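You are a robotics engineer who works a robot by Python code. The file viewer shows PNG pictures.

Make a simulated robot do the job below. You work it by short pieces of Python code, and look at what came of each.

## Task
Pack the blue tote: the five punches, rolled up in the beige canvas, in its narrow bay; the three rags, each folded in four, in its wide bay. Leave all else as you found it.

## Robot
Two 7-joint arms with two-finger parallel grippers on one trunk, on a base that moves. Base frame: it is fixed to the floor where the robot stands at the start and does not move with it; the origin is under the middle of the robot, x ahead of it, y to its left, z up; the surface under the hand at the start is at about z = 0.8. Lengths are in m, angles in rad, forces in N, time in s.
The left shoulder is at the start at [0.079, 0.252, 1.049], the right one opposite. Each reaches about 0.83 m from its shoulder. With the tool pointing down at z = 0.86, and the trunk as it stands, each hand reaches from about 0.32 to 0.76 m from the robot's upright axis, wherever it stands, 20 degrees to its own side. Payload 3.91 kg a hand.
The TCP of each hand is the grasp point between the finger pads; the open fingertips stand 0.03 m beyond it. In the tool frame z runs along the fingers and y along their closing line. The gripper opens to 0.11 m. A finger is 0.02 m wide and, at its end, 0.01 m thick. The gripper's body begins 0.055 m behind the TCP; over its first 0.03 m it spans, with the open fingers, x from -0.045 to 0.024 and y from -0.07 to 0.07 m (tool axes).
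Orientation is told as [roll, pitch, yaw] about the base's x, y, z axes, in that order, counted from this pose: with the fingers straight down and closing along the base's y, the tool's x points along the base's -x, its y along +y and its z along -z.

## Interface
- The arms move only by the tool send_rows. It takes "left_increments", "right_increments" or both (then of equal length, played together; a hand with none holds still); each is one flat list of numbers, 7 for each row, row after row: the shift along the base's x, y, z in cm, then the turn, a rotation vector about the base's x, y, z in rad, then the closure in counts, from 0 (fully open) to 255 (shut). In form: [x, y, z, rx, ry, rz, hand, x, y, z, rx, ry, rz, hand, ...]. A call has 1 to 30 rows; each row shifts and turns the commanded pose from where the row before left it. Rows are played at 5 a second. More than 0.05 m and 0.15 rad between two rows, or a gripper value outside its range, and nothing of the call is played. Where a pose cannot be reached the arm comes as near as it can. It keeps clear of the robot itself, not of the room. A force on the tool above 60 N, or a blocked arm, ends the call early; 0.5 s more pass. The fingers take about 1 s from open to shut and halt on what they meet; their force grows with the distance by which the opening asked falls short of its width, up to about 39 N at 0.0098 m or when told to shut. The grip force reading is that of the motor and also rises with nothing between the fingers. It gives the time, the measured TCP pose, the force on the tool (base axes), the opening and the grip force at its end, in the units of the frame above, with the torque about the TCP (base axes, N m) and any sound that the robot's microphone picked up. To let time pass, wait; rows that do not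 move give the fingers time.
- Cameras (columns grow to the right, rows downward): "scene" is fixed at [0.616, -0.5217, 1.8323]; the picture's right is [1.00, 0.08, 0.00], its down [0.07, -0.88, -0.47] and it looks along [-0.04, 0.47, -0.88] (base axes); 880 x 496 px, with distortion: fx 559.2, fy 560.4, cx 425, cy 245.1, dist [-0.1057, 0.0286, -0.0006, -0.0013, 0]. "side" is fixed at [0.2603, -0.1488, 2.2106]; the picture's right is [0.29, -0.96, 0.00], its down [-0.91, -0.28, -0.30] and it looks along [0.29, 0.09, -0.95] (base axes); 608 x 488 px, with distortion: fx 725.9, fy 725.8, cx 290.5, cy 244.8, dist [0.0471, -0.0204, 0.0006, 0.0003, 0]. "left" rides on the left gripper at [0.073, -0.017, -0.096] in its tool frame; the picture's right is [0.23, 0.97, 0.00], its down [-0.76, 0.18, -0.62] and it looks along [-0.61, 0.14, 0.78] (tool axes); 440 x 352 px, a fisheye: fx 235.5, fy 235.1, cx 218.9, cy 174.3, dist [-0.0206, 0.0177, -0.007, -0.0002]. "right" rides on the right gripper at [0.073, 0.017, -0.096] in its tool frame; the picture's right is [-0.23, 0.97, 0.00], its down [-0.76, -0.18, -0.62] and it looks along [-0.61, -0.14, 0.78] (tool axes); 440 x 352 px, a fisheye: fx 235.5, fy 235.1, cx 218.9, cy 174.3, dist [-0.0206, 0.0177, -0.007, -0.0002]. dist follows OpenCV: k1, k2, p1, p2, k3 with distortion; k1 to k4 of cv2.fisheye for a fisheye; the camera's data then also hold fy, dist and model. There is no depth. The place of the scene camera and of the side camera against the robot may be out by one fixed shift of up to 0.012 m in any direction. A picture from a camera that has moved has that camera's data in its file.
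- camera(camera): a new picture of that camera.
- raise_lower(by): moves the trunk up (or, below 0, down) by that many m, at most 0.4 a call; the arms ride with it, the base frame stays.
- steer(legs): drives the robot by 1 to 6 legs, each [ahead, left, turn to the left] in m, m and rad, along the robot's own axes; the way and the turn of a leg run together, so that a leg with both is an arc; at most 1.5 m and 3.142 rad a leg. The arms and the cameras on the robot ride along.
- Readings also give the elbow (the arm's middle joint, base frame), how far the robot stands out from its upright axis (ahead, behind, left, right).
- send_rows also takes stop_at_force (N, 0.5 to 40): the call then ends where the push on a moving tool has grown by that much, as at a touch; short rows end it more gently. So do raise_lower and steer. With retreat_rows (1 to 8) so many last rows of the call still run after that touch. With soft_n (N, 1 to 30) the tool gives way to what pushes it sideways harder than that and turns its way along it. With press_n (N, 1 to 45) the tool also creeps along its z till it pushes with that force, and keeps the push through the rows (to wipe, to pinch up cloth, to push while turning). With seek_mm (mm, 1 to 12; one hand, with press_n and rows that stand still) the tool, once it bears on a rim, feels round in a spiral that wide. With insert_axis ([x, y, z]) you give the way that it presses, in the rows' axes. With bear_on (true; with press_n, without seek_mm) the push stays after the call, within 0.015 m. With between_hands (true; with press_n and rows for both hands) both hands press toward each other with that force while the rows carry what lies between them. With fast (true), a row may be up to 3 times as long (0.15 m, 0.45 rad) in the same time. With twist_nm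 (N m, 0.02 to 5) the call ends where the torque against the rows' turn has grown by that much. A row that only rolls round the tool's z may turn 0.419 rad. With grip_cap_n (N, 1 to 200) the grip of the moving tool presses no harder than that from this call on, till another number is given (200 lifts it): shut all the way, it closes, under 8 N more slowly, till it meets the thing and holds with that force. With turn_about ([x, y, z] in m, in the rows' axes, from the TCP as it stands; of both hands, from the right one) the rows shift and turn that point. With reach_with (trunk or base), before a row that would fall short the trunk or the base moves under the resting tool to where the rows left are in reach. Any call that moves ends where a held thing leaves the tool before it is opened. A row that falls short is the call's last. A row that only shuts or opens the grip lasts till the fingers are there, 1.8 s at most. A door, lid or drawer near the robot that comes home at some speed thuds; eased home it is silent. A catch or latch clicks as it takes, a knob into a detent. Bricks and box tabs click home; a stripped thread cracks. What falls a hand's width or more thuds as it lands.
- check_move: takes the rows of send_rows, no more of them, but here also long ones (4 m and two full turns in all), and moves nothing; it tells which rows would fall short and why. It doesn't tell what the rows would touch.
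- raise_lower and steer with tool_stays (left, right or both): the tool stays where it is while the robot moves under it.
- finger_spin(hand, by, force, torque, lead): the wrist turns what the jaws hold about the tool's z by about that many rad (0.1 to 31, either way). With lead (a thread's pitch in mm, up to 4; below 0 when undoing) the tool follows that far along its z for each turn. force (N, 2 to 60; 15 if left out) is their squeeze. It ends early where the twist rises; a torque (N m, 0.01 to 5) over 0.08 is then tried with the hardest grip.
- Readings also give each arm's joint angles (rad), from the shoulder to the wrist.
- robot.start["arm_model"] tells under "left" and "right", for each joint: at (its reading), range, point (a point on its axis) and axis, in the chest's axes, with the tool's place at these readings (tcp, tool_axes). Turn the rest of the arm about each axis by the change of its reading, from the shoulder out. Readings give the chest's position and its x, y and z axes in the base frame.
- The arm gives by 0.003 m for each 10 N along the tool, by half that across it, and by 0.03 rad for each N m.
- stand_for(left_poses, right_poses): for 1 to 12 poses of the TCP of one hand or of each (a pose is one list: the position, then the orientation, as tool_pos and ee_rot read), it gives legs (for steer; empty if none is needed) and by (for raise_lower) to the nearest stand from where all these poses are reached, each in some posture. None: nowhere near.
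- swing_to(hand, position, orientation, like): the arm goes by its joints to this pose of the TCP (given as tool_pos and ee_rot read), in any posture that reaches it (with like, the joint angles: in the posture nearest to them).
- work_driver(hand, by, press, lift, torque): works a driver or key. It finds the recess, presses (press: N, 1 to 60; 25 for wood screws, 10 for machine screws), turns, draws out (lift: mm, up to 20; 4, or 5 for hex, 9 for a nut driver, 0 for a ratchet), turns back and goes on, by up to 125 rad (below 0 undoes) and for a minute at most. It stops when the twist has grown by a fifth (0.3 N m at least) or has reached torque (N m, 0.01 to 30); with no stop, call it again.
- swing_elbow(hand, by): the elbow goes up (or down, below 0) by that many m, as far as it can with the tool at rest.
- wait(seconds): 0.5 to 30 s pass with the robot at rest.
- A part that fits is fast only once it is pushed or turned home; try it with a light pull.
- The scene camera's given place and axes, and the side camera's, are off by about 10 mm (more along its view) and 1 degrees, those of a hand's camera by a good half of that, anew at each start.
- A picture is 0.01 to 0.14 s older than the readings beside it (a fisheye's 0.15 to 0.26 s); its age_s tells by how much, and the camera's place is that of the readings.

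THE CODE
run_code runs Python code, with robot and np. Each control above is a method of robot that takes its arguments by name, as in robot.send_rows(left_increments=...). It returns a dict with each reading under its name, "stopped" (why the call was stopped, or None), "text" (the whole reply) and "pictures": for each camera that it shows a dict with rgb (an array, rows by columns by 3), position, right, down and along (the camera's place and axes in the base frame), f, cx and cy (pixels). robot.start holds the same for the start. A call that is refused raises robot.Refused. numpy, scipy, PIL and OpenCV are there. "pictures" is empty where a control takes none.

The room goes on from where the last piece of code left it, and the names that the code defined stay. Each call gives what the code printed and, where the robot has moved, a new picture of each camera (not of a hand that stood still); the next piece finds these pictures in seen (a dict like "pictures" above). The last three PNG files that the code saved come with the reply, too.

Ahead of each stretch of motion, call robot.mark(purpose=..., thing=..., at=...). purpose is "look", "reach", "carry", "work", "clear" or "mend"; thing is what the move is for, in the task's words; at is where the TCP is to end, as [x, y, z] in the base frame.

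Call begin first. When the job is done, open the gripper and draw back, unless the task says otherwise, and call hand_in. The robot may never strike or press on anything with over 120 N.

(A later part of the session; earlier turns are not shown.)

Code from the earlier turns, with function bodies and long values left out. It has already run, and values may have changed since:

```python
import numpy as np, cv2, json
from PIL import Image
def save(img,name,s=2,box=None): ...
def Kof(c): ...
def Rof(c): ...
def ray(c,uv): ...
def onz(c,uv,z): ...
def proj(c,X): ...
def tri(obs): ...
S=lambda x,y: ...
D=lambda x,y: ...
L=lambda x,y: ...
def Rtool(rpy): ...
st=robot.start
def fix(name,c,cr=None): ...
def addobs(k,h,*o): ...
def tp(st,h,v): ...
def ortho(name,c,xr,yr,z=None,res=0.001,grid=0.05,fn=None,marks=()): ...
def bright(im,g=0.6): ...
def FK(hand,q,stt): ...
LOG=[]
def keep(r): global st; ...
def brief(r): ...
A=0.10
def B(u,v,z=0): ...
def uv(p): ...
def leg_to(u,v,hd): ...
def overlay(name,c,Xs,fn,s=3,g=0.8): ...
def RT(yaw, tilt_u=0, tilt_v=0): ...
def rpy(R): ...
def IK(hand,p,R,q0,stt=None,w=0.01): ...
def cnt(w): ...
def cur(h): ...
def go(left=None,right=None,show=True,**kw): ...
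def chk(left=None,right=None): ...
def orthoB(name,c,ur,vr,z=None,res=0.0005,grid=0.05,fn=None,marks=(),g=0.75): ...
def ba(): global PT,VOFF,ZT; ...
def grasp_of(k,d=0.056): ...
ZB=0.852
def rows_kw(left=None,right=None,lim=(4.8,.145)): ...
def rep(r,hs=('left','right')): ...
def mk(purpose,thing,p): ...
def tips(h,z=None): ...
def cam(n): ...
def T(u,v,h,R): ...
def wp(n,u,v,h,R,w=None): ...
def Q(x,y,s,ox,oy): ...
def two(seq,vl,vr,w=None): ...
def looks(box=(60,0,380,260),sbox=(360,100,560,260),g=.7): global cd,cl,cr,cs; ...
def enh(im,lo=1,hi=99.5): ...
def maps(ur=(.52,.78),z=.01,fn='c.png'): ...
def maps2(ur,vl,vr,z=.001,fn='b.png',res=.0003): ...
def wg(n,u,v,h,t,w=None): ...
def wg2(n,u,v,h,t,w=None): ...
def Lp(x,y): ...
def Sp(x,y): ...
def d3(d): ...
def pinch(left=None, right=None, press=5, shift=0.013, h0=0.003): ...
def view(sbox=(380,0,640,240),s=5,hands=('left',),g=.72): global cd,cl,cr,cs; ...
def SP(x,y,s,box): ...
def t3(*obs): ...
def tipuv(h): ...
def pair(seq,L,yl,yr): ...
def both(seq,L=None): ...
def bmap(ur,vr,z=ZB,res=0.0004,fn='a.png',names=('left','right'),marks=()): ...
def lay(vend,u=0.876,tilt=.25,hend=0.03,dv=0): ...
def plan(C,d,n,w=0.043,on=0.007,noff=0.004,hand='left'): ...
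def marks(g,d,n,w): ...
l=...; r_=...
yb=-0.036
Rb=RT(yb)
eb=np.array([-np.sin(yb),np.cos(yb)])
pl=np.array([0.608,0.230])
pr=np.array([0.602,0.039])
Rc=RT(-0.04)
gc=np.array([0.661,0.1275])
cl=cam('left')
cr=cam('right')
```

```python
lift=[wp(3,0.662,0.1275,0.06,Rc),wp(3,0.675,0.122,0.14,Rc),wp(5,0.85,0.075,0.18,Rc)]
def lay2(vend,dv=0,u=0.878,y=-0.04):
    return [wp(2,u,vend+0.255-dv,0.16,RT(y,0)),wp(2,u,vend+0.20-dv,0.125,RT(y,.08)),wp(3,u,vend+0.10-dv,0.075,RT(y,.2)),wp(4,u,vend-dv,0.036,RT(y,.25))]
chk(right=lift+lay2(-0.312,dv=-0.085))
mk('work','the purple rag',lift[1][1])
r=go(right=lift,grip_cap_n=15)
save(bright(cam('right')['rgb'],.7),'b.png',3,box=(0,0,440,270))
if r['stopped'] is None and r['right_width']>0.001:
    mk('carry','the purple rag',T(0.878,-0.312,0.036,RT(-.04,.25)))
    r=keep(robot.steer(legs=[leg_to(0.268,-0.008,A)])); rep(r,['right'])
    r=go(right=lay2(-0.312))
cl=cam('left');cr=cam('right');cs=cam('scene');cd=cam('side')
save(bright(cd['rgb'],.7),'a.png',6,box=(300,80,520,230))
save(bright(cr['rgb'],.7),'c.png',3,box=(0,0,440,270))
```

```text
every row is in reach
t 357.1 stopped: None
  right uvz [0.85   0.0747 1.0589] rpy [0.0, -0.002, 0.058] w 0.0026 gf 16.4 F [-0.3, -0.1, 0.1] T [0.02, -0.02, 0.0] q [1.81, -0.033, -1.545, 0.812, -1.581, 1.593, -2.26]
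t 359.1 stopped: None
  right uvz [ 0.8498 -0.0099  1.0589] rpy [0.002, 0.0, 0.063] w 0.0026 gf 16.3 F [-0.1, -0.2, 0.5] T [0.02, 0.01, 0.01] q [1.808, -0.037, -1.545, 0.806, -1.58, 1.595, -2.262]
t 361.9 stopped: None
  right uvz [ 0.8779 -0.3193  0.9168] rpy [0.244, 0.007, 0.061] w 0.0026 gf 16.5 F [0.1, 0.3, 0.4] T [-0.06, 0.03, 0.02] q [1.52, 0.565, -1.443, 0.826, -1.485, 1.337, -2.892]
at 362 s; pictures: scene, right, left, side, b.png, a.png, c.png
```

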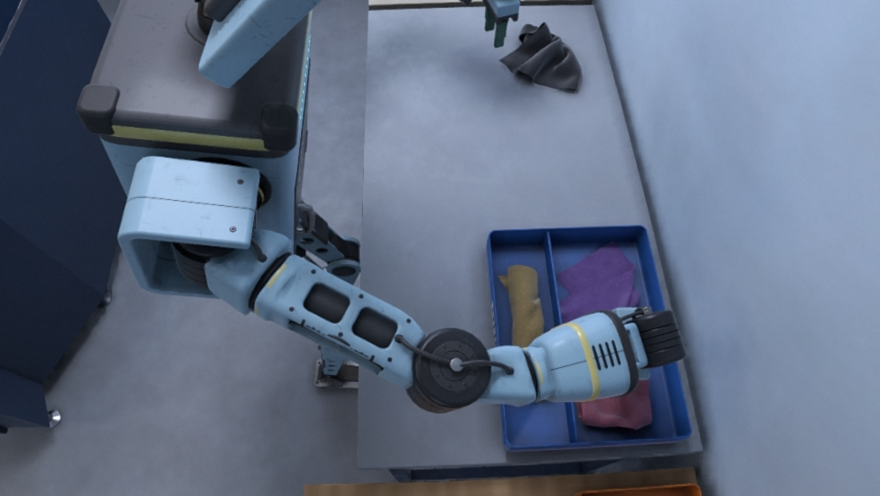

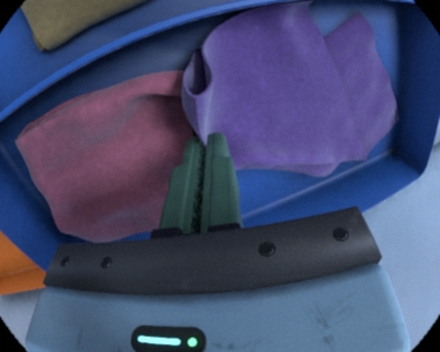

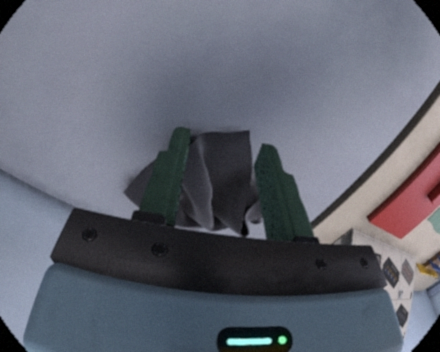

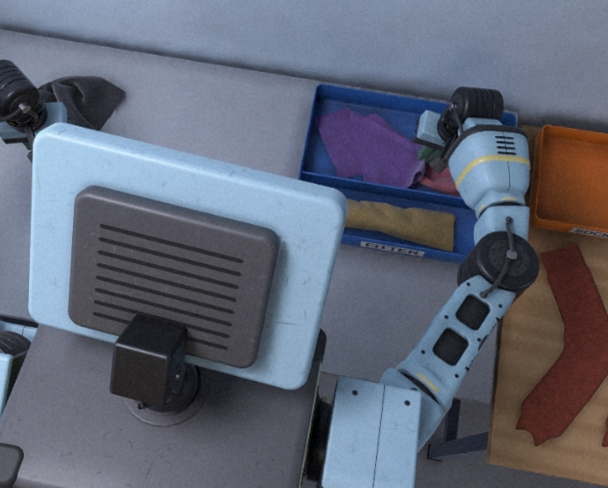

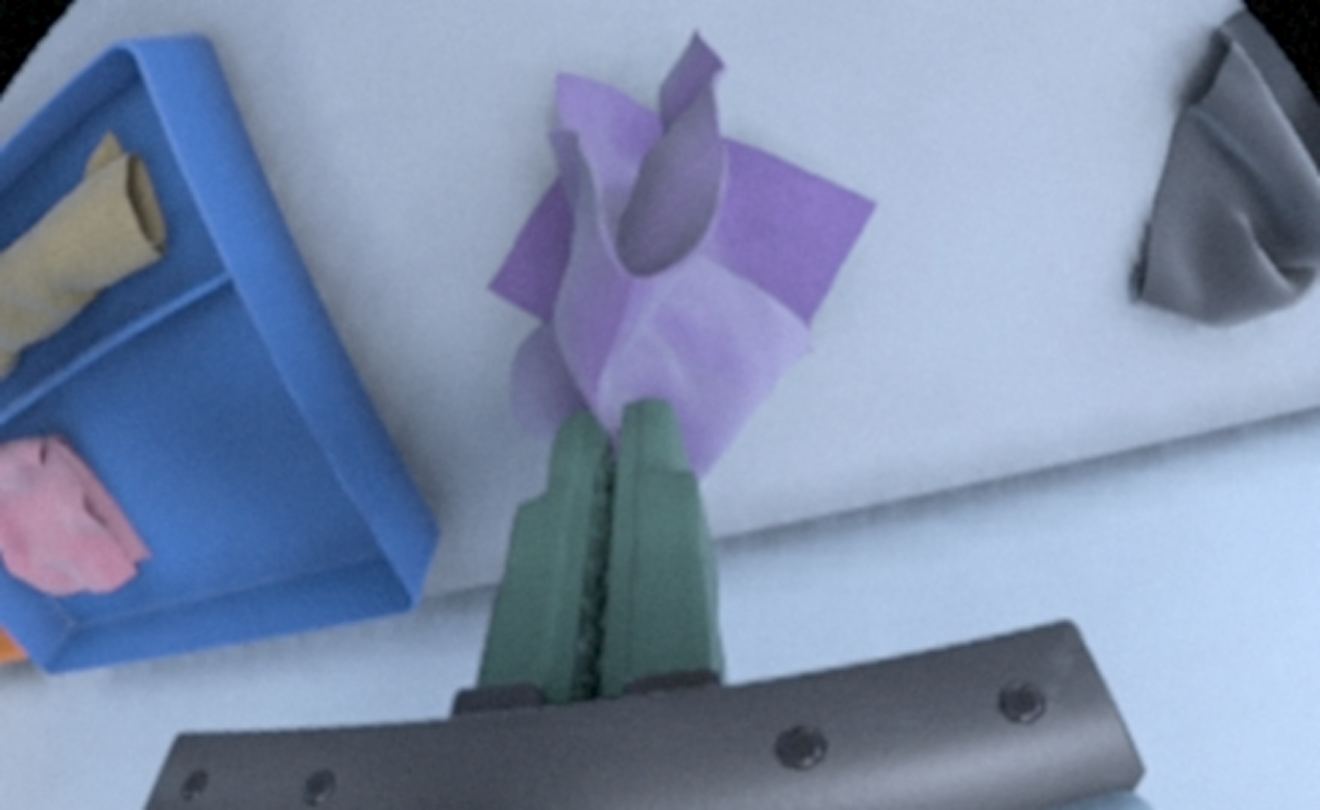

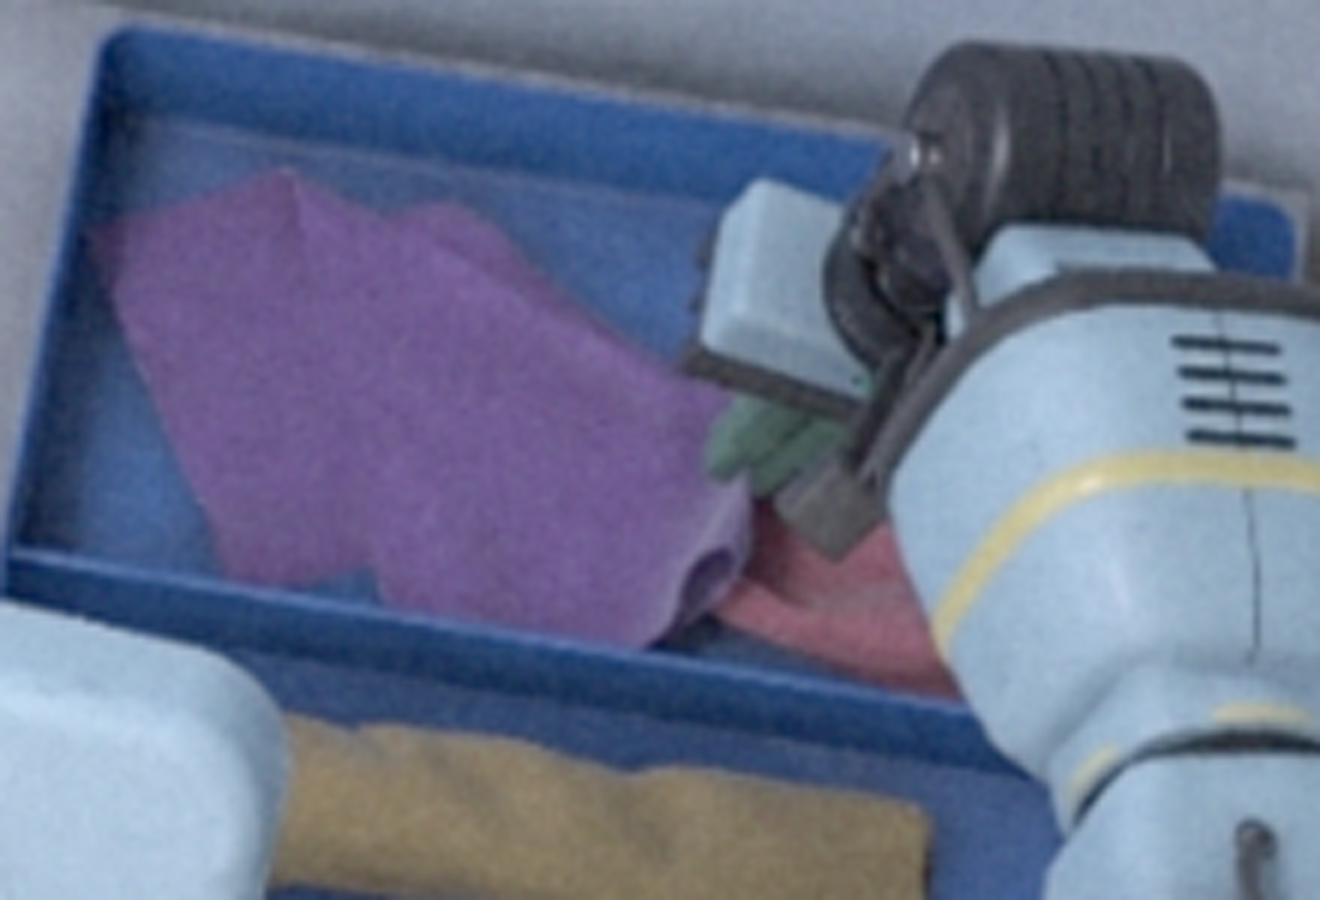

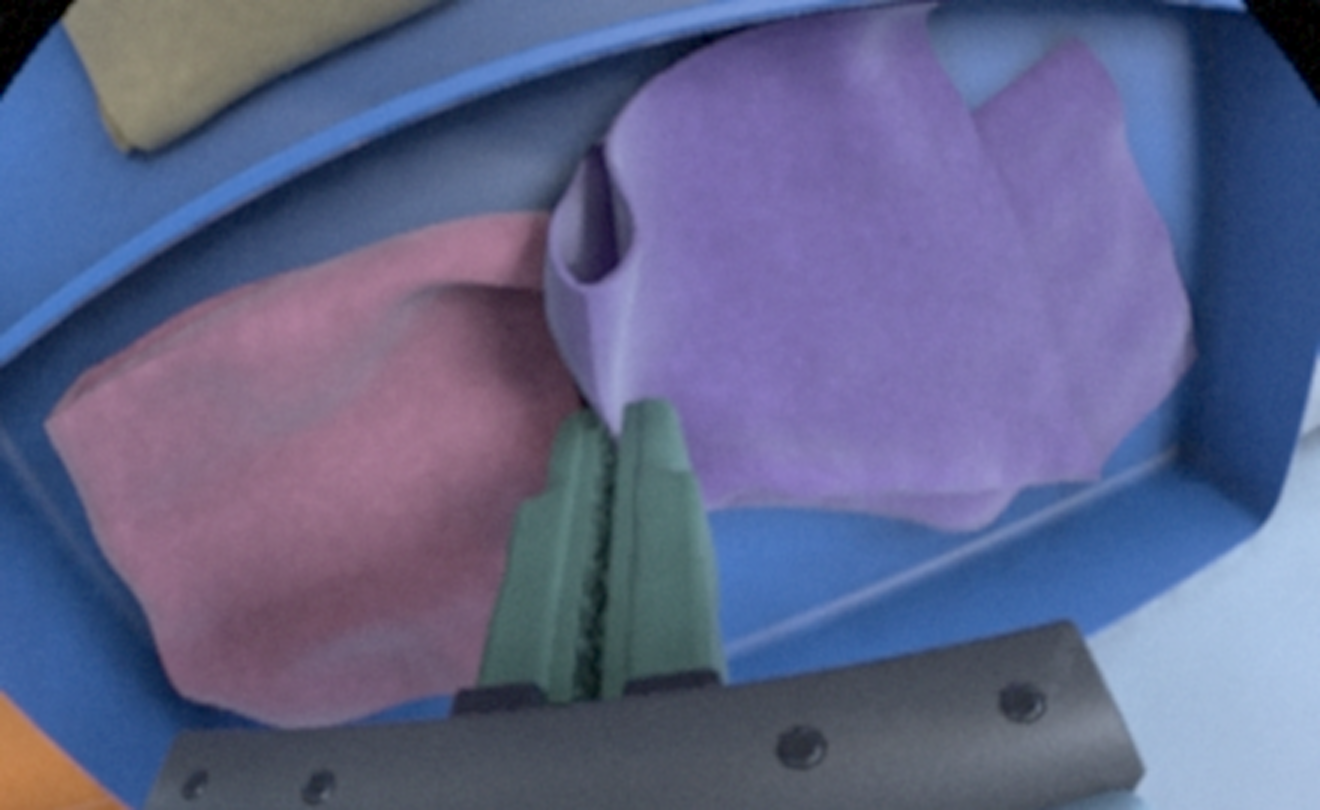

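```python
cl=cam('left');cr=cam('right');cs=cam('scene');cd=cam('side')
save(bright(cs['rgb'],.72),'c.png',3,box=(250,0,720,330))
save(bright(cd['rgb'],.72),'b.png',2)
Image.fromarray(np.hstack([cv2.resize(bright(c['rgb'],.78),None,fx=2,fy=2,interpolation=cv2.INTER_CUBIC) for c in (cl,cr)])).save('a.png')
rep(st)
```

```text
t 361.9 stopped: None
  left uvz [0.7174 0.3754 1.0025] rpy [0.002, 0.003, 0.4] w 0.0445 gf 0.1 F [0.2, 0.1, -0.5] T [-0.03, 0.03, 0.0] q [2.159, 1.08, -2.18, 1.785, -1.461, 1.26, -2.208]
  right uvz [ 0.8779 -0.3193  0.9168] rpy [0.244, 0.007, 0.061] w 0.0026 gf 16.5 F [0.1, 0.3, 0.4] T [-0.06, 0.03, 0.02] q [1.52, 0.565, -1.443, 0.826, -1.485, 1.337, -2.892]
at 362 s; pictures: c.png, b.png, a.png
```

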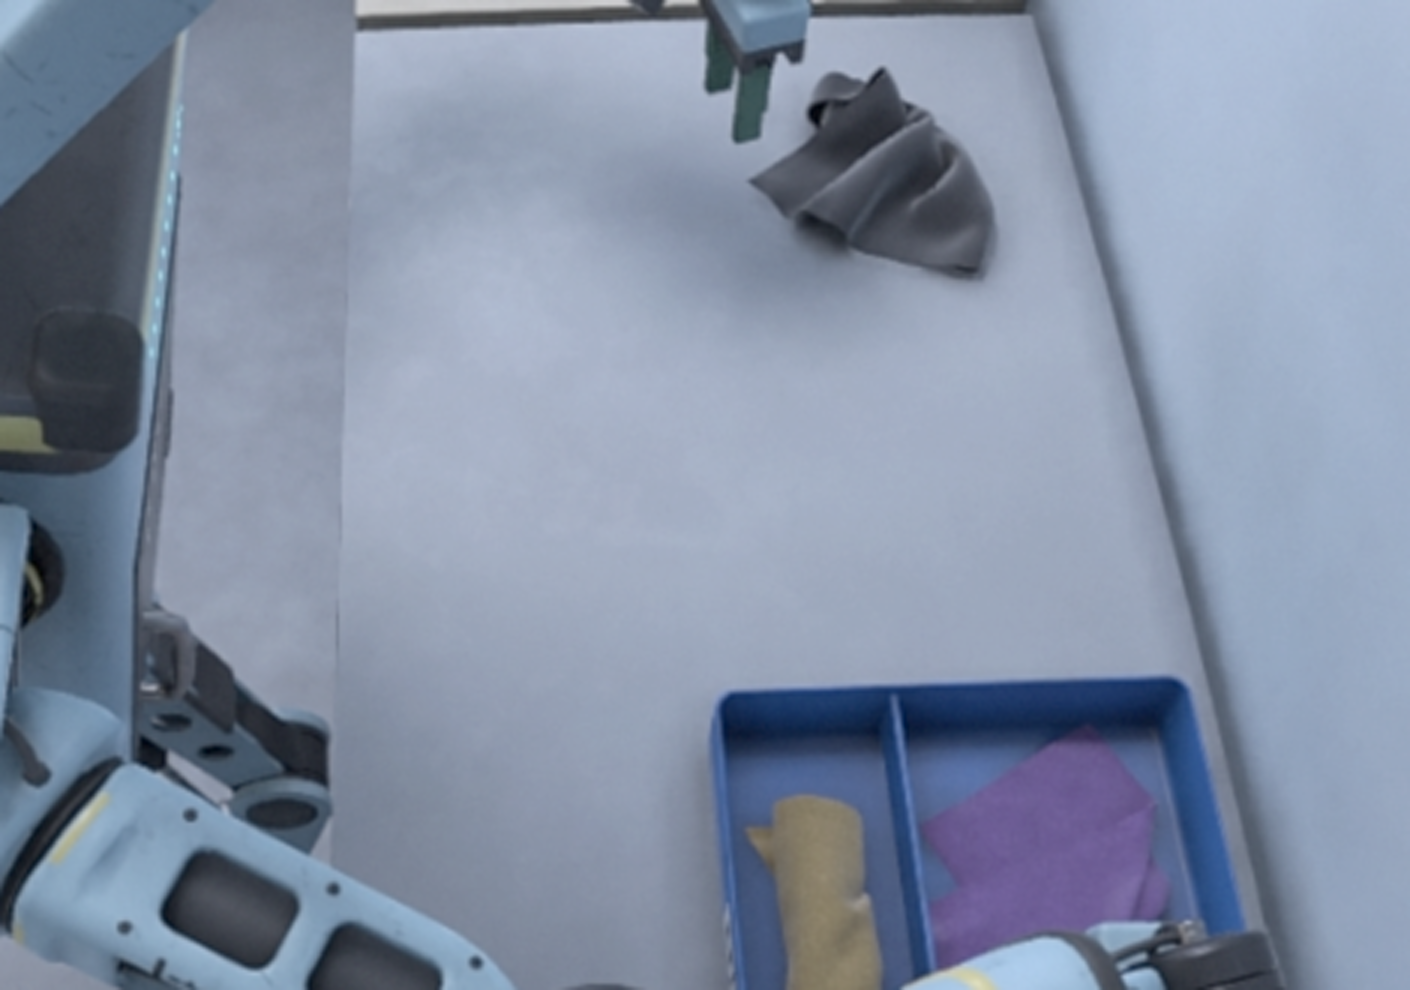

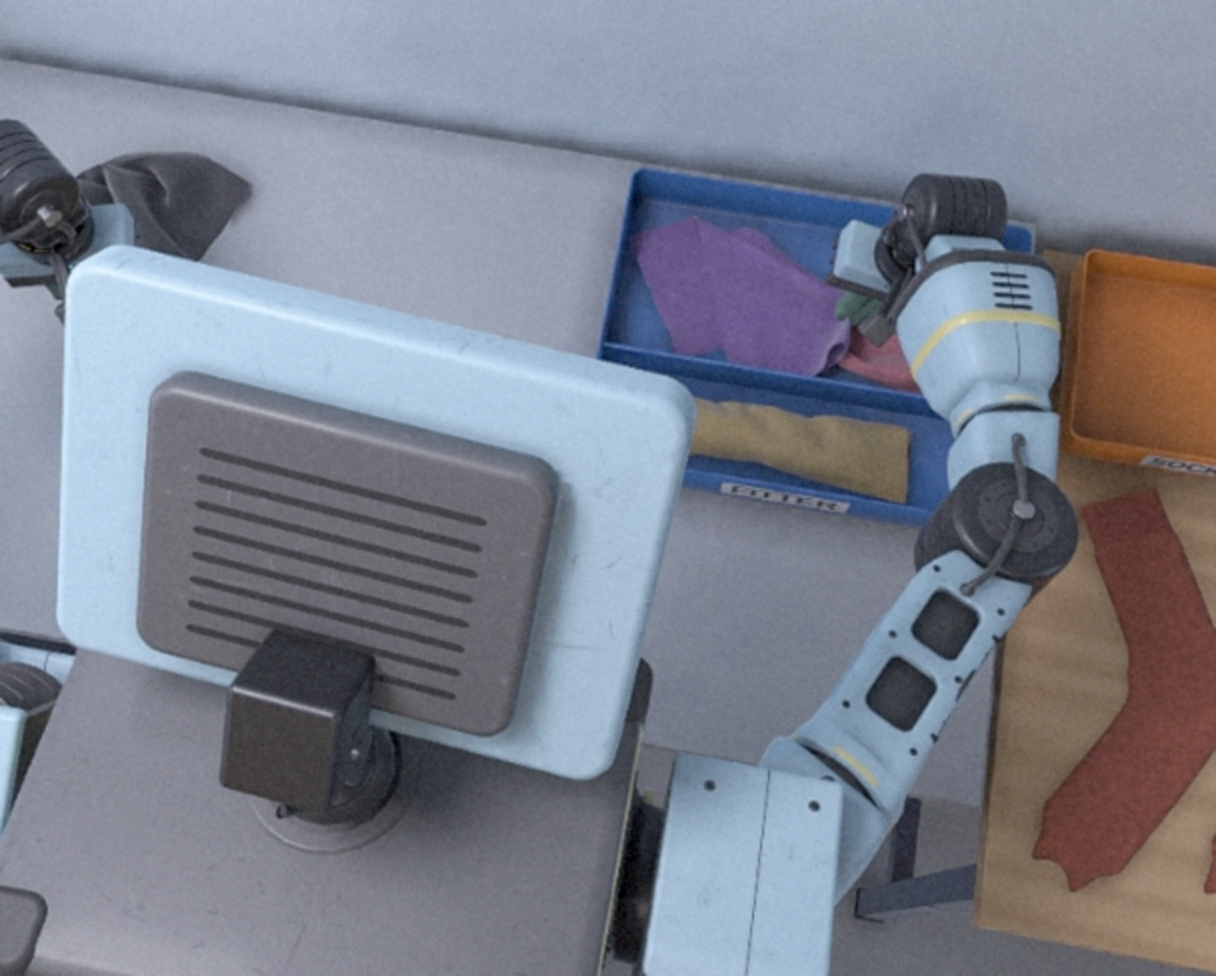

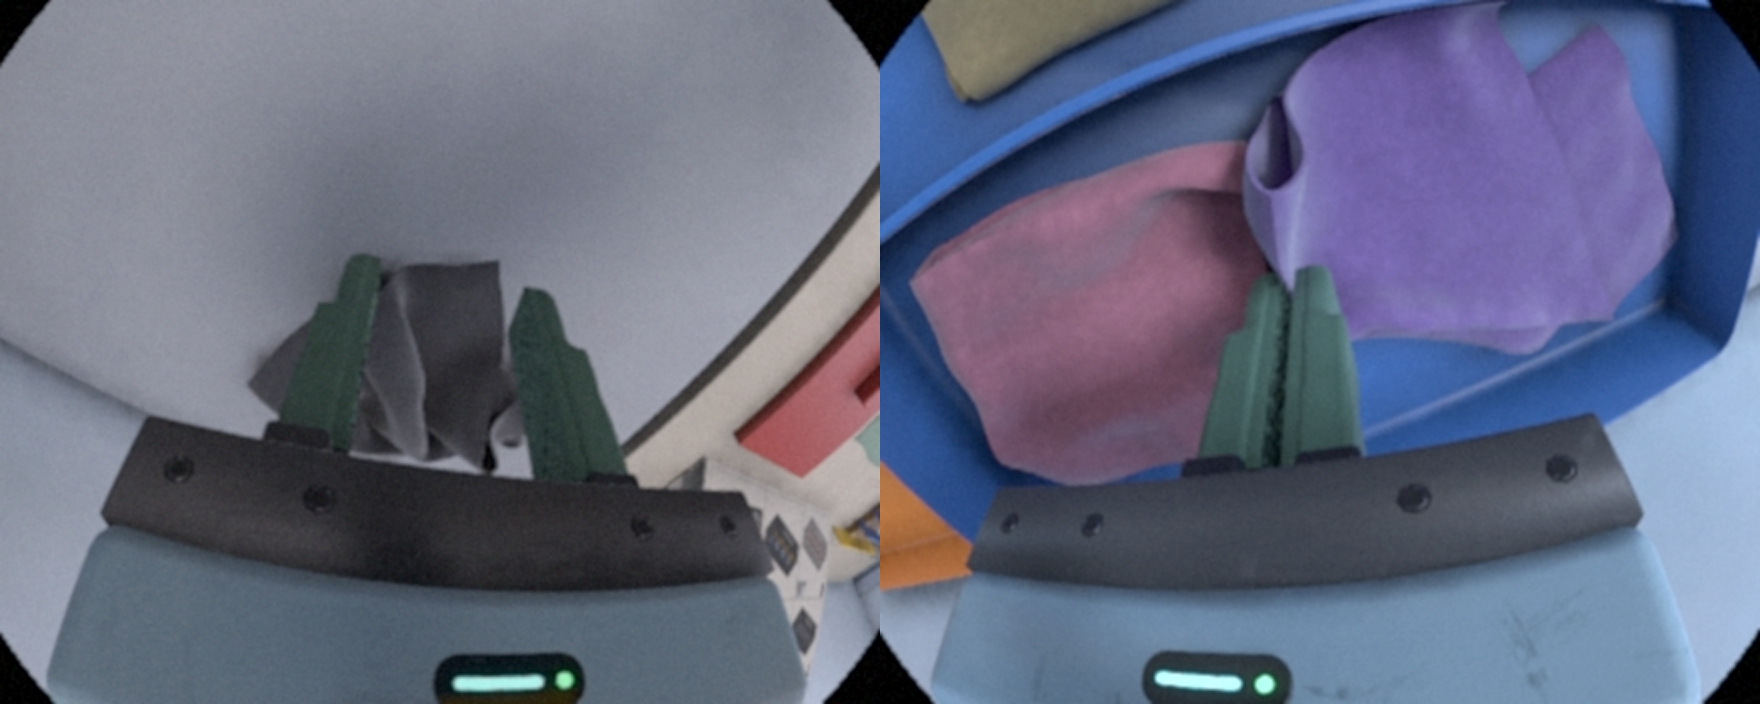

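```python
def tipof(r,h):
    p=np.array(r[h+'_tool_pos']);R=Rtool(r[h+'_ee_rot']);q=uv(p+0.03*R[:,2]);return np.array([q[0],q[1],q[2]-ZB])
n=len(LOG)
for i in range(max(0,n-62),n):
    r=LOG[i]
    print(i,r['time'],'L',np.round(tipof(r,'left'),3),r['left_width'],'R',np.round(tipof(r,'right'),3),r['right_width'],r['right_grasp_force'],r['right_wrist_force'],list(r.get('pictures',{})),r['stopped'])
```

```text
95 215.0 L [0.62 0.36 0.14] 0.0343 R [ 0.75  -0.276  0.02 ] 0.0278 22.7 [-0.3, -1.1, 10.1] [] None
96 217.8 L [0.62 0.36 0.14] 0.0343 R [ 0.737 -0.278  0.084] 0.0624 0.1 [0.0, -0.6, 0.0] [] None
97 219.3 L [0.674 0.359 0.141] 0.0343 R [ 0.79  -0.278  0.084] 0.0624 0.1 [-0.2, -0.1, 0.5] [] None
98 220.8 L [0.636 0.463 0.044] 0.0343 R [ 0.791 -0.278  0.084] 0.0624 0.0 [-0.2, 0.5, 0.5] [] None
99 221.7 L [0.635 0.462 0.003] 0.0343 R [ 0.791 -0.278  0.084] 0.0624 0.1 [0.0, 0.4, 0.5] [] None
100 222.8 L [ 0.635  0.462 -0.   ] 0.0343 R [ 0.791 -0.278  0.084] 0.0624 0.0 [0.0, -0.2, 0.4] [] None
101 224.2 L [0.637 0.449 0.   ] 0.0039 R [ 0.791 -0.278  0.084] 0.0624 0.2 [-0.2, 0.2, 0.6] [] None
102 226.0 L [0.705 0.45  0.139] 0.0023 R [ 0.791 -0.278  0.084] 0.0624 0.2 [0.1, 0.2, 0.1] [] None
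103 229.4 L [0.705 0.451 0.139] 0.0023 R [ 0.812 -0.179  0.084] 0.0624 0.1 [-0.1, -0.1, 0.0] [] None
104 232.8 L [0.705 0.451 0.139] 0.0023 R [0.672 0.328 0.045] 0.0356 0.1 [-0.3, 0.3, -0.1] [] None
105 234.2 L [0.705 0.452 0.138] 0.0023 R [0.677 0.326 0.003] 0.0317 0.1 [0.1, 0.0, 0.1] [] None
106 234.9 L [0.704 0.451 0.139] 0.0023 R [0.677 0.325 0.002] 0.0346 0.0 [-0.3, -0.6, 5.1] [] None
107 241.1 L [0.704 0.451 0.139] 0.0023 R [0.687 0.333 0.002] 0.0 1.8 [-1.0, -0.9, 4.8] [] None
108 242.5 L [0.705 0.452 0.139] 0.0023 R [0.683 0.328 0.028] 0.0499 0.1 [0.1, -0.2, -0.1] [] None
109 243.5 L [0.705 0.452 0.139] 0.0023 R [0.689 0.331 0.002] 0.0499 0.1 [-0.2, -0.2, 0.4] [] None
110 244.4 L [0.704 0.451 0.138] 0.0023 R [0.69  0.331 0.002] 0.0499 0.1 [-0.7, -2.0, 9.9] [] None
111 250.6 L [0.704 0.451 0.138] 0.0023 R [0.697 0.337 0.002] 0.0029 10.0 [-0.6, 0.6, 8.3] [] None
112 254.2 L [0.68  0.282 0.32 ] 0.0023 R [0.679 0.102 0.317] 0.0029 9.3 [-0.2, 0.1, 0.1] [] None
113 260.7 L [0.531 0.28  0.095] 0.0023 R [0.53  0.098 0.095] 0.0029 9.7 [0.0, 0.1, 0.5] [] None
114 263.0 L [0.635 0.312 0.028] 0.0023 R [0.661 0.134 0.028] 0.0029 10.2 [0.0, 0.2, 0.3] [] None
115 264.7 L [0.647 0.314 0.005] 0.0023 R [0.671 0.134 0.005] 0.0029 9.2 [0.0, -0.2, 0.5] [] None
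116 267.0 L [0.645 0.334 0.09 ] 0.0497 R [0.672 0.112 0.09 ] 0.0491 0.1 [0.0, 0.1, 0.4] [] None
117 268.5 L [0.644 0.313 0.004] 0.0255 R [0.669 0.138 0.005] 0.0224 0.3 [0.1, -0.3, 0.4] [] None
118 269.3 L [0.644 0.313 0.002] 0.0255 R [0.669 0.138 0.003] 0.0224 0.3 [-0.1, 0.0, 1.9] [] None
119 271.1 L [0.643 0.324 0.001] 0.0499 R [0.671 0.118 0.003] 0.0598 0.8 [-0.4, 1.3, 2.6] [] None
120 272.4 L [0.64  0.328 0.079] 0.0499 R [0.671 0.117 0.079] 0.0629 0.1 [0.1, 0.0, 0.1] [] None
121 274.6 L [0.641 0.326 0.002] 0.0398 R [0.665 0.142 0.007] 0.0 28.0 [-0.1, 0.0, 0.1] [] None
122 275.5 L [0.641 0.326 0.001] 0.0398 R [0.665 0.142 0.005] 0.0 27.6 [0.1, -0.1, 0.4] [] None
123 277.2 L [0.641 0.326 0.002] 0.0398 R [0.671 0.1   0.003] 0.0 28.1 [-0.7, 1.2, 3.1] [] None
124 278.6 L [0.639 0.336 0.079] 0.0398 R [0.665 0.104 0.07 ] 0.0499 0.0 [0.4, -0.2, 0.6] [] None
125 280.4 L [0.711 0.5   0.13 ] 0.0398 R [0.6   0.213 0.04 ] 0.0528 0.1 [0.1, 0.3, 0.6] [] None
126 281.8 L [0.711 0.5   0.13 ] 0.0398 R [0.601 0.212 0.004] 0.0517 0.0 [0.0, 0.0, 0.4] [] None
127 282.5 L [0.71 0.5  0.13] 0.0398 R [0.601 0.212 0.001] 0.0517 0.1 [0.1, -0.5, 7.9] [] None
128 285.3 L [0.71 0.5  0.13] 0.0398 R [0.601 0.212 0.001] 0.0091 38.5 [-0.1, 0.5, 7.4] [] None
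129 287.7 L [0.711 0.501 0.13 ] 0.0398 R [0.62  0.15  0.173] 0.0034 17.6 [0.1, 0.0, -0.2] [] None
130 293.9 L [0.711 0.501 0.13 ] 0.0398 R [ 0.68 -0.3   0.22] 0.0034 17.5 [-0.1, 0.1, 0.0] [] None
131 301.1 L [0.711 0.5   0.13 ] 0.0398 R [0.59  0.161 0.022] 0.0031 16.9 [-0.3, -1.0, 0.2] [] None
132 303.6 L [0.71  0.5   0.131] 0.0398 R [0.8   0.11  0.211] 0.0031 17.1 [-0.2, -0.2, 0.5] [] None
133 306.9 L [0.713 0.215 0.13 ] 0.0398 R [ 0.802 -0.175  0.21 ] 0.0031 17.3 [-0.2, -0.3, -0.3] [] None
134 310.2 L [0.713 0.215 0.13 ] 0.0398 R [ 0.876 -0.413  0.035] 0.0031 16.9 [-0.5, 0.1, 0.2] [] None
135 311.2 L [0.713 0.214 0.13 ] 0.0398 R [ 0.878 -0.429  0.024] 0.0031 17.3 [-0.1, 0.3, 0.5] [] None
136 313.8 L [0.713 0.214 0.13 ] 0.0398 R [ 0.84  -0.37   0.131] 0.0351 0.1 [-0.1, -0.1, 0.4] [] None
137 316.0 L [0.777 0.167 0.045] 0.0429 R [ 0.84 -0.37  0.13] 0.0351 0.1 [-0.4, 0.2, 0.1] [] None
138 317.3 L [0.779 0.166 0.002] 0.0429 R [ 0.84  -0.37   0.131] 0.0351 0.1 [-0.2, -0.1, 0.5] [] None
139 318.2 L [0.78  0.166 0.001] 0.0429 R [ 0.84  -0.37   0.131] 0.0351 0.0 [-0.2, -0.4, 0.1] [] None
140 320.0 L [0.784 0.155 0.001] 0.0023 R [ 0.839 -0.37   0.131] 0.0351 0.0 [-0.1, 0.1, 0.2] [] None
141 322.7 L [0.744 0.215 0.186] 0.0021 R [ 0.84  -0.37   0.131] 0.0351 0.1 [-0.2, 0.0, 0.1] [] None
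142 326.7 L [0.744 0.216 0.186] 0.0021 R [ 0.84  -0.213  0.131] 0.0351 0.1 [-0.2, 0.4, 0.4] [] None
143 329.6 L [0.728 0.345 0.085] 0.0021 R [0.695 0.165 0.07 ] 0.0429 0.1 [-0.3, 0.1, 0.0] [] None
144 331.0 L [0.728 0.345 0.085] 0.0021 R [0.693 0.192 0.002] 0.0429 0.0 [0.0, 0.0, 0.6] [] None
145 331.8 L [0.727 0.344 0.085] 0.0021 R [0.692 0.192 0.001] 0.0429 0.0 [-0.5, -1.4, 8.9] [] None
146 333.6 L [0.728 0.344 0.085] 0.0021 R [0.697 0.203 0.001] 0.0021 39.5 [-0.5, -1.0, 5.7] [] None
147 337.2 L [0.526 0.216 0.305] 0.0021 R [0.525 0.04  0.302] 0.0021 38.3 [-0.2, -0.2, 0.1] [] None
148 343.9 L [0.664 0.219 0.085] 0.0021 R [0.665 0.038 0.085] 0.0021 39.0 [0.3, -0.1, 0.6] [] None
149 345.9 L [0.608 0.231 0.004] 0.0021 R [0.601 0.039 0.004] 0.0021 38.6 [0.1, -0.2, 0.4] [] None
150 348.5 L [0.609 0.249 0.085] 0.0504 R [0.601 0.019 0.086] 0.0512 0.1 [0.4, -0.1, 0.1] [] None
151 350.6 L [0.72 0.46 0.12] 0.0445 R [0.662 0.127 0.003] 0.0512 0.0 [-0.2, -0.1, 0.6] [] None
152 351.4 L [0.719 0.459 0.12 ] 0.0445 R [0.661 0.127 0.002] 0.0512 0.1 [-0.3, -1.3, 8.3] [] None
153 354.2 L [0.719 0.459 0.12 ] 0.0445 R [0.662 0.128 0.002] 0.0083 37.1 [0.1, -0.6, 7.5] [] None
154 357.1 L [0.72 0.46 0.12] 0.0445 R [0.85  0.075 0.177] 0.0026 16.4 [-0.3, -0.1, 0.1] [] None
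155 359.1 L [0.717 0.375 0.121] 0.0445 R [ 0.85  -0.01   0.177] 0.0026 16.3 [-0.1, -0.2, 0.5] [] None
156 361.9 L [0.717 0.375 0.121] 0.0445 R [ 0.878 -0.312  0.036] 0.0026 16.5 [0.1, 0.3, 0.4] [] None
at 362 s; pictures: none, as the robot has not moved
```

```python
pth=[wp(3,0.878,-0.30,0.10,RT(-0.04,0.15)),wp(4,0.87,-0.24,0.22,RT(-0.04,0.05)),wp(3,0.85,-0.19,0.325,RT(-0.04,0)),wp(6,0.74,0.03,0.33,RT(-0.04,0))]
chk(right=pth)
mk('mend','the purple rag',T(0.74,0.113,0.33,RT(-0.04,0)))
r=go(right=pth)
if r['stopped'] is None:
    r=keep(robot.steer(legs=[leg_to(0.266,0.075,A)])); rep(r)
print(uv(np.r_[st['robot x, y, heading'][:2],0]),st['robot x, y, heading'])
cl=cam('left');cr=cam('right');cs=cam('scene');cd=cam('side')
save(bright(cs['rgb'],.72),'c.png',3,box=(350,0,760,470))
save(bright(cd['rgb'],.72),'b.png',2)
Image.fromarray(np.hstack([cv2.resize(bright(c['rgb'],.78),None,fx=2,fy=2,interpolation=cv2.INTER_CUBIC) for c in (cl,cr)])).save('a.png')
```

```text
every row is in reach
t 366.3 stopped: None
  right uvz [0.7397 0.0308 1.2128] rpy [0.009, 0.003, 0.063] w 0.0026 gf 16.5 F [-0.2, 0.1, -0.1] T [0.01, -0.01, 0.0] q [2.079, 0.035, -1.461, 1.218, -1.339, 1.77, -1.88]
t 368.2 stopped: None
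  left uvz [0.717  0.4593 1.0021] rpy [0.0, 0.004, 0.396] w 0.0445 gf 0.0 F [0.1, 0.2, -0.3] T [-0.03, 0.02, 0.01] q [2.157, 1.079, -2.182, 1.784, -1.461, 1.258, -2.208]
  right uvz [0.7378 0.115  1.2124] rpy [0.003, 0.003, 0.058] w 0.0026 gf 15.7 F [0.0, 0.5, 0.0] T [-0.04, 0.02, 0.01] q [2.079, 0.031, -1.463, 1.216, -1.339, 1.772, -1.878]
[0.2638 0.0737 0.    ] [0.2551, 0.0997, 0.093]
at 369 s; pictures: scene, right, left, side, c.png, b.png, a.png
```

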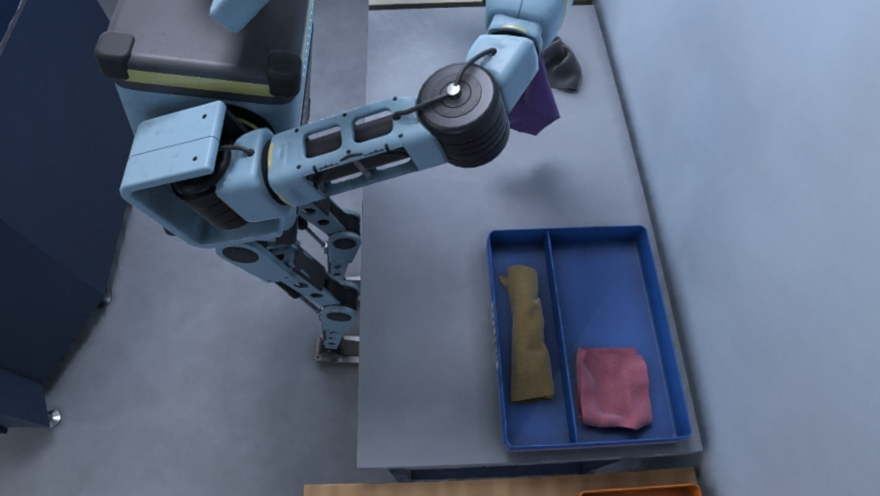

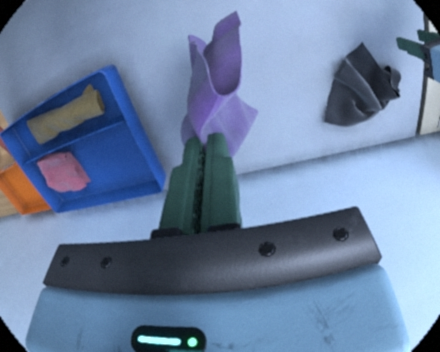

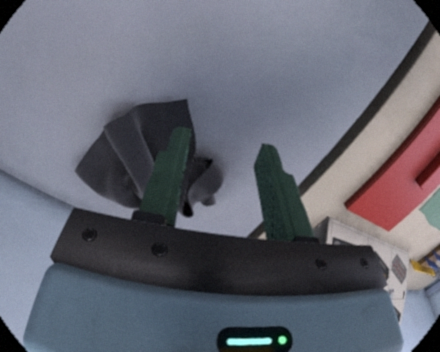

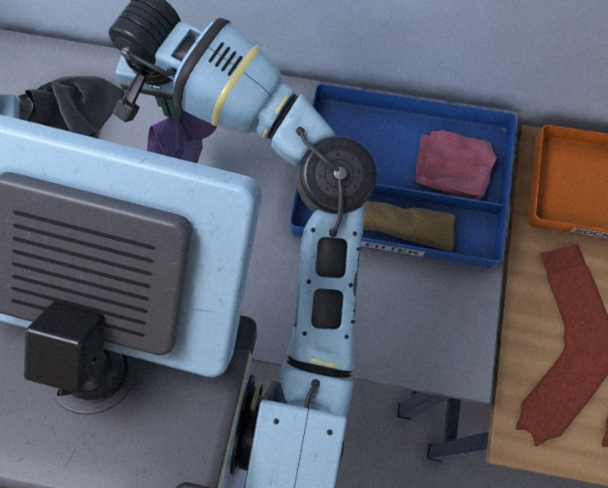

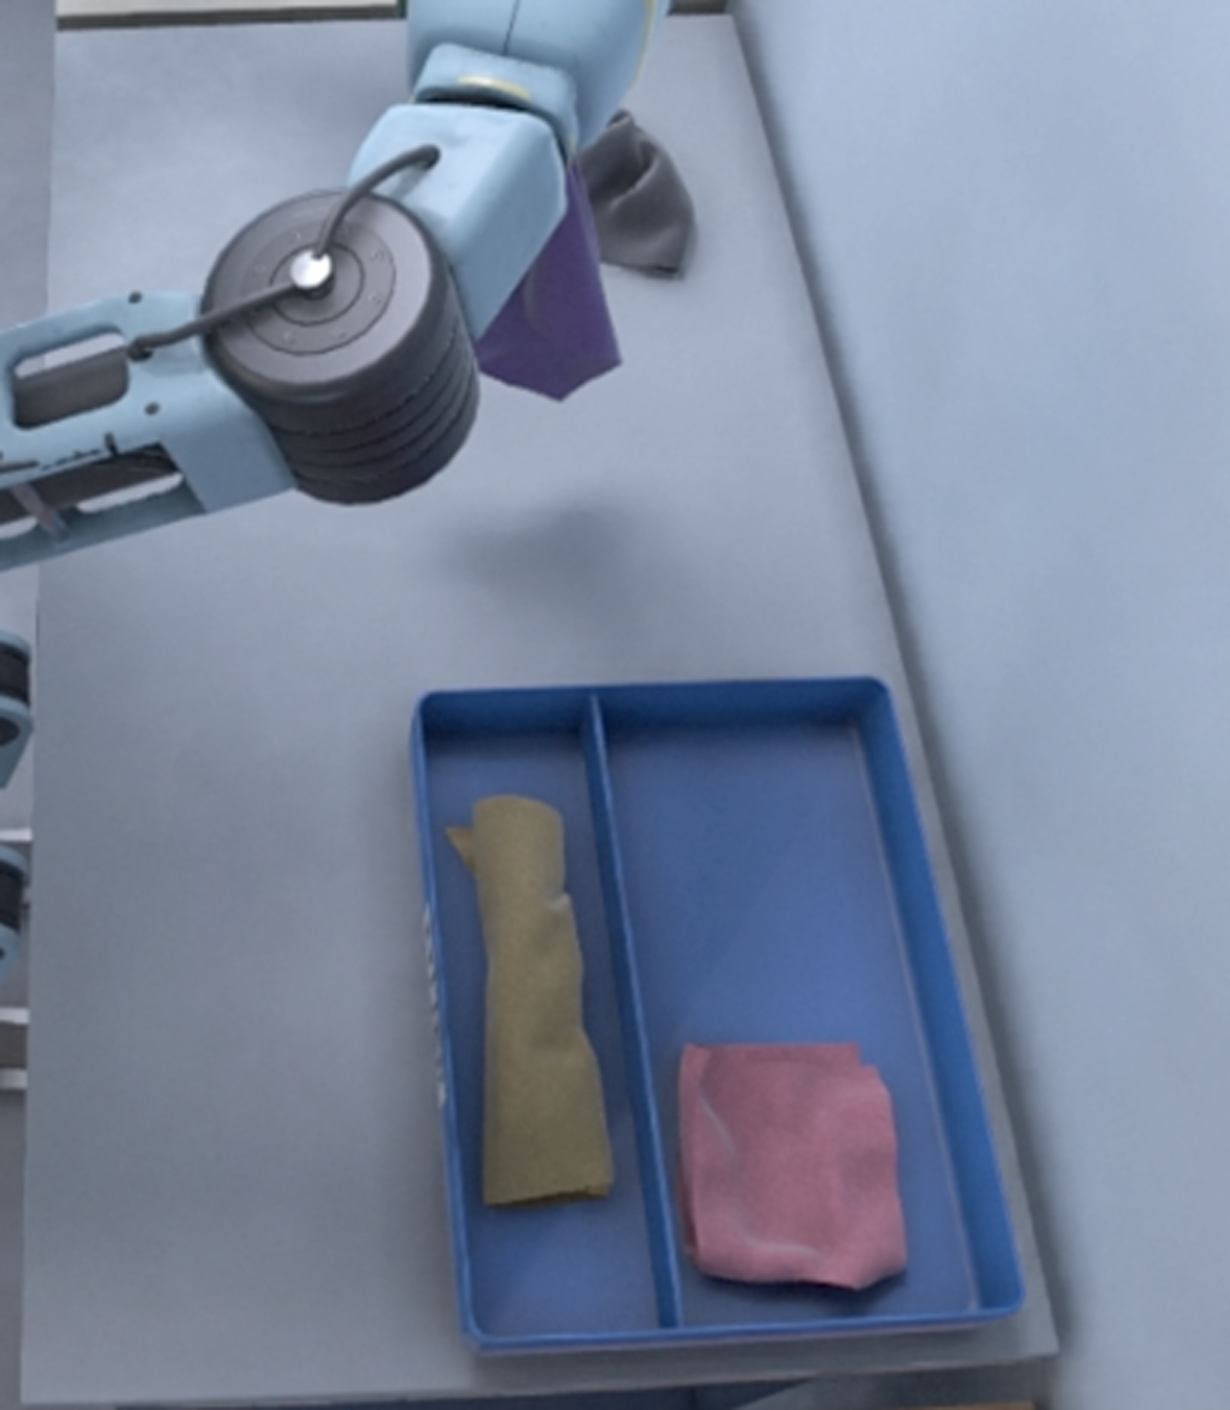

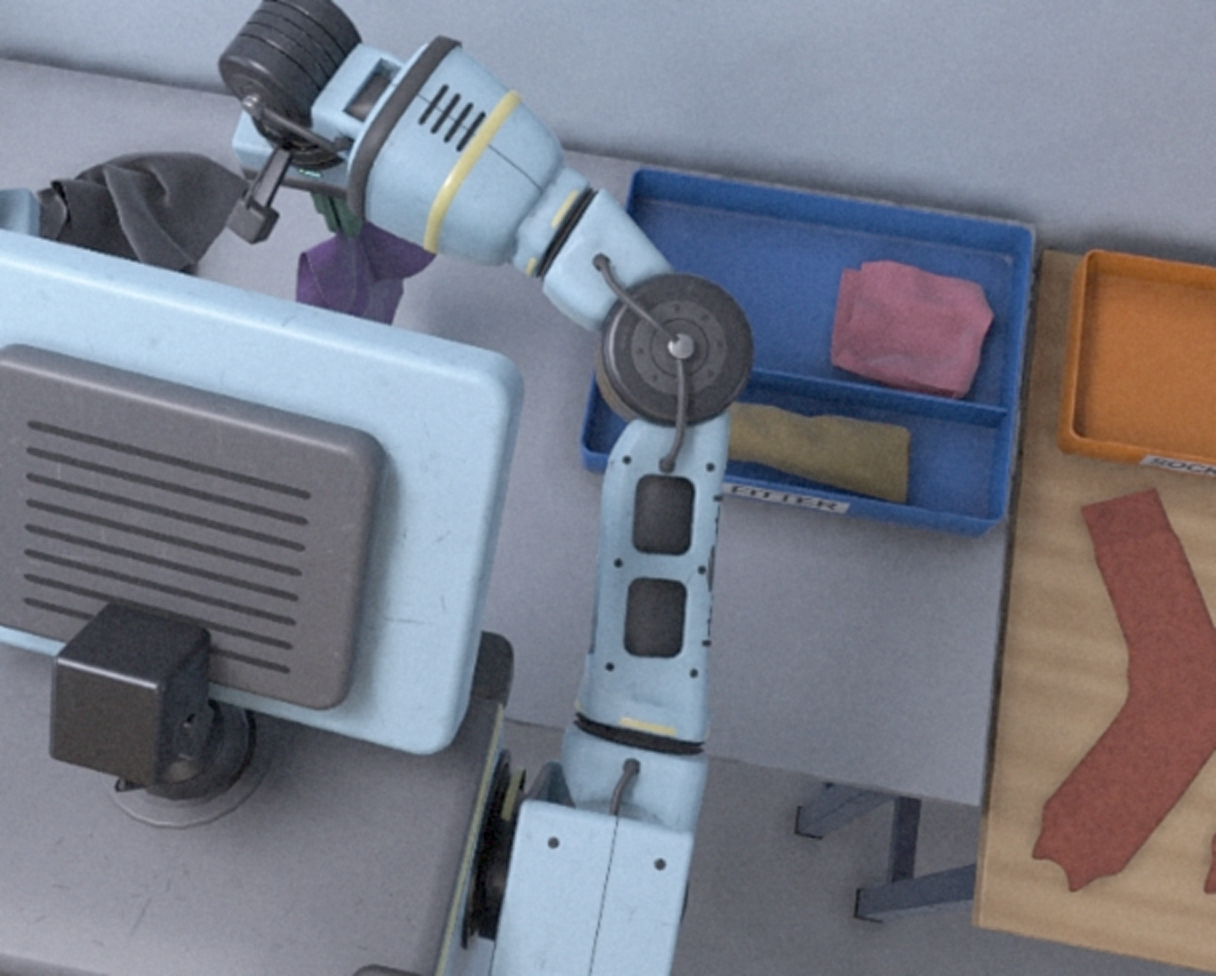

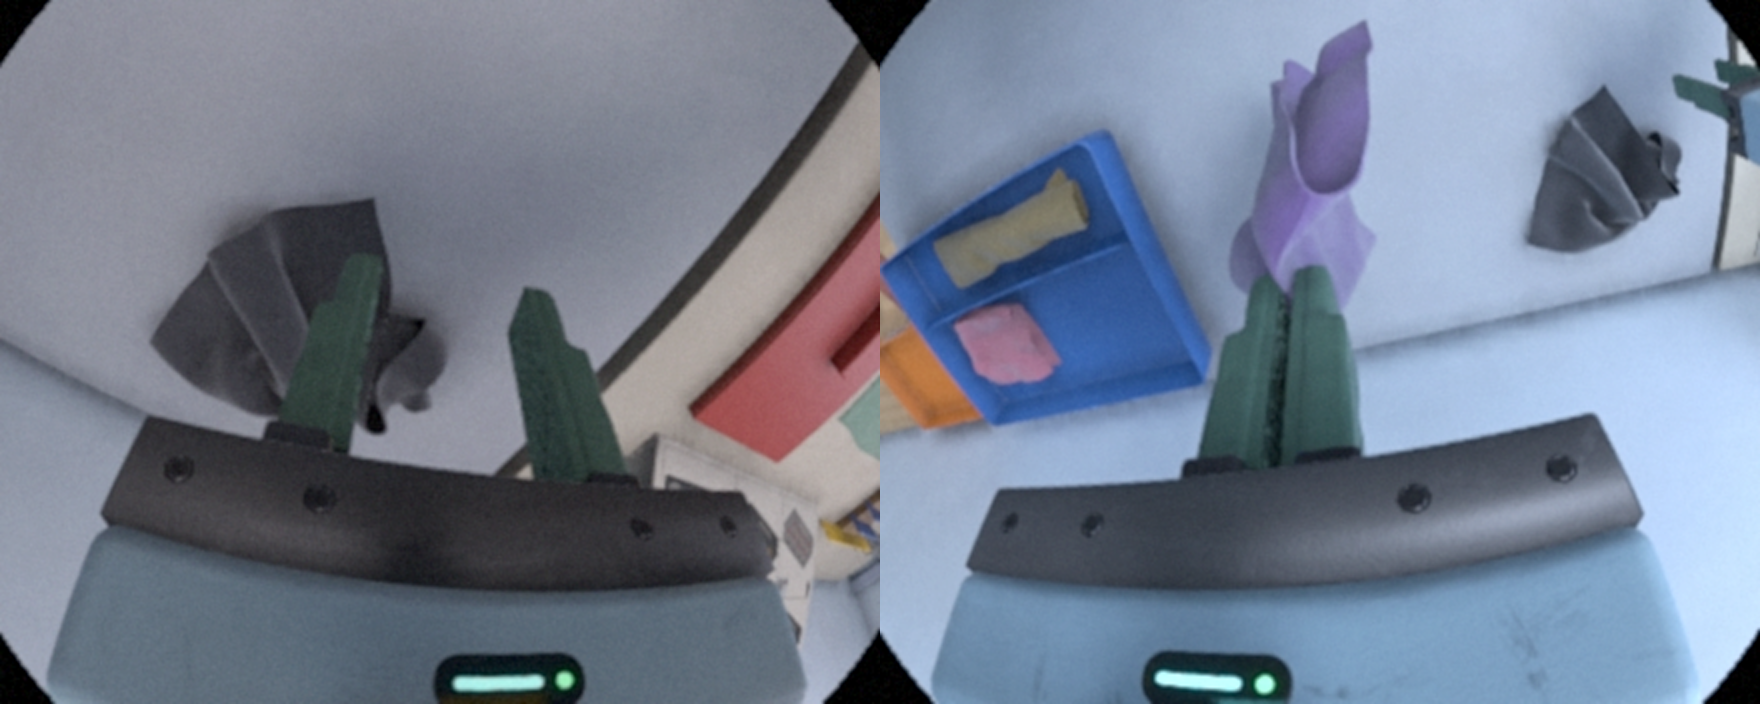

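```python
Rz=RT(-0.04)
pth=[wp(4,0.60,0.14,0.30,Rz),wp(2,0.585,0.145,0.245,Rz),wp(2,0.62,0.145,0.205,Rz),wp(4,0.73,0.135,0.125,Rz),wp(5,0.85,0.12,0.04,Rz)]
l=[wp(8,0.69,0.42,0.125,RT(0.2)),wp(9,0.66,0.33,0.12,RT(0.0))]
chk(l,pth)
mk('mend','the purple rag',pth[-1][1])
r=go(l,pth)
cl=cam('left');cr=cam('right');cs=cam('scene');cd=cam('side')
save(bright(cs['rgb'],.72),'c.png',5,box=(400,20,660,240))
Image.fromarray(np.hstack([cv2.resize(bright(c['rgb'],.72),None,fx=2,fy=2,interpolation=cv2.INTER_CUBIC) for c in (cl,cr)])).save('a.png')
bmap((0.54,0.92),(-0.06,0.34),res=0.0006,fn='b.png')
```

```text
right hand would fall short: row 18 (row 18: the arm is stretched; short by 0.008 m and 0.0 rad; the last pose is in reach with the trunk moved by -0.1 m; with reach_with the robot looks for a place from which the rows are in reach)
t 375.5 stopped: None
  left uvz [0.6599 0.3297 1.0025] rpy [0.003, -0.005, 0.103] w 0.0445 gf 0.1 F [0.1, 0.3, -0.1] T [-0.05, 0.02, 0.0] q [2.129, 0.918, -2.126, 2.098, -1.543, 1.225, -2.016]
  right uvz [0.8433 0.119  0.9264] rpy [0.002, 0.002, 0.054] w 0.0026 gf 16.0 F [-0.4, 0.5, 0.3] T [-0.05, -0.02, 0.02] q [1.606, -0.309, -1.709, 0.365, -1.559, 1.374, -2.416]
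  ! right hand out of reach, approached as far as the arm can: row 18 (row 18: the arm is stretched; short by 0.008 m and 0.0 rad)
at 376 s; pictures: scene, right, left, side, c.png, a.png, b.png
```

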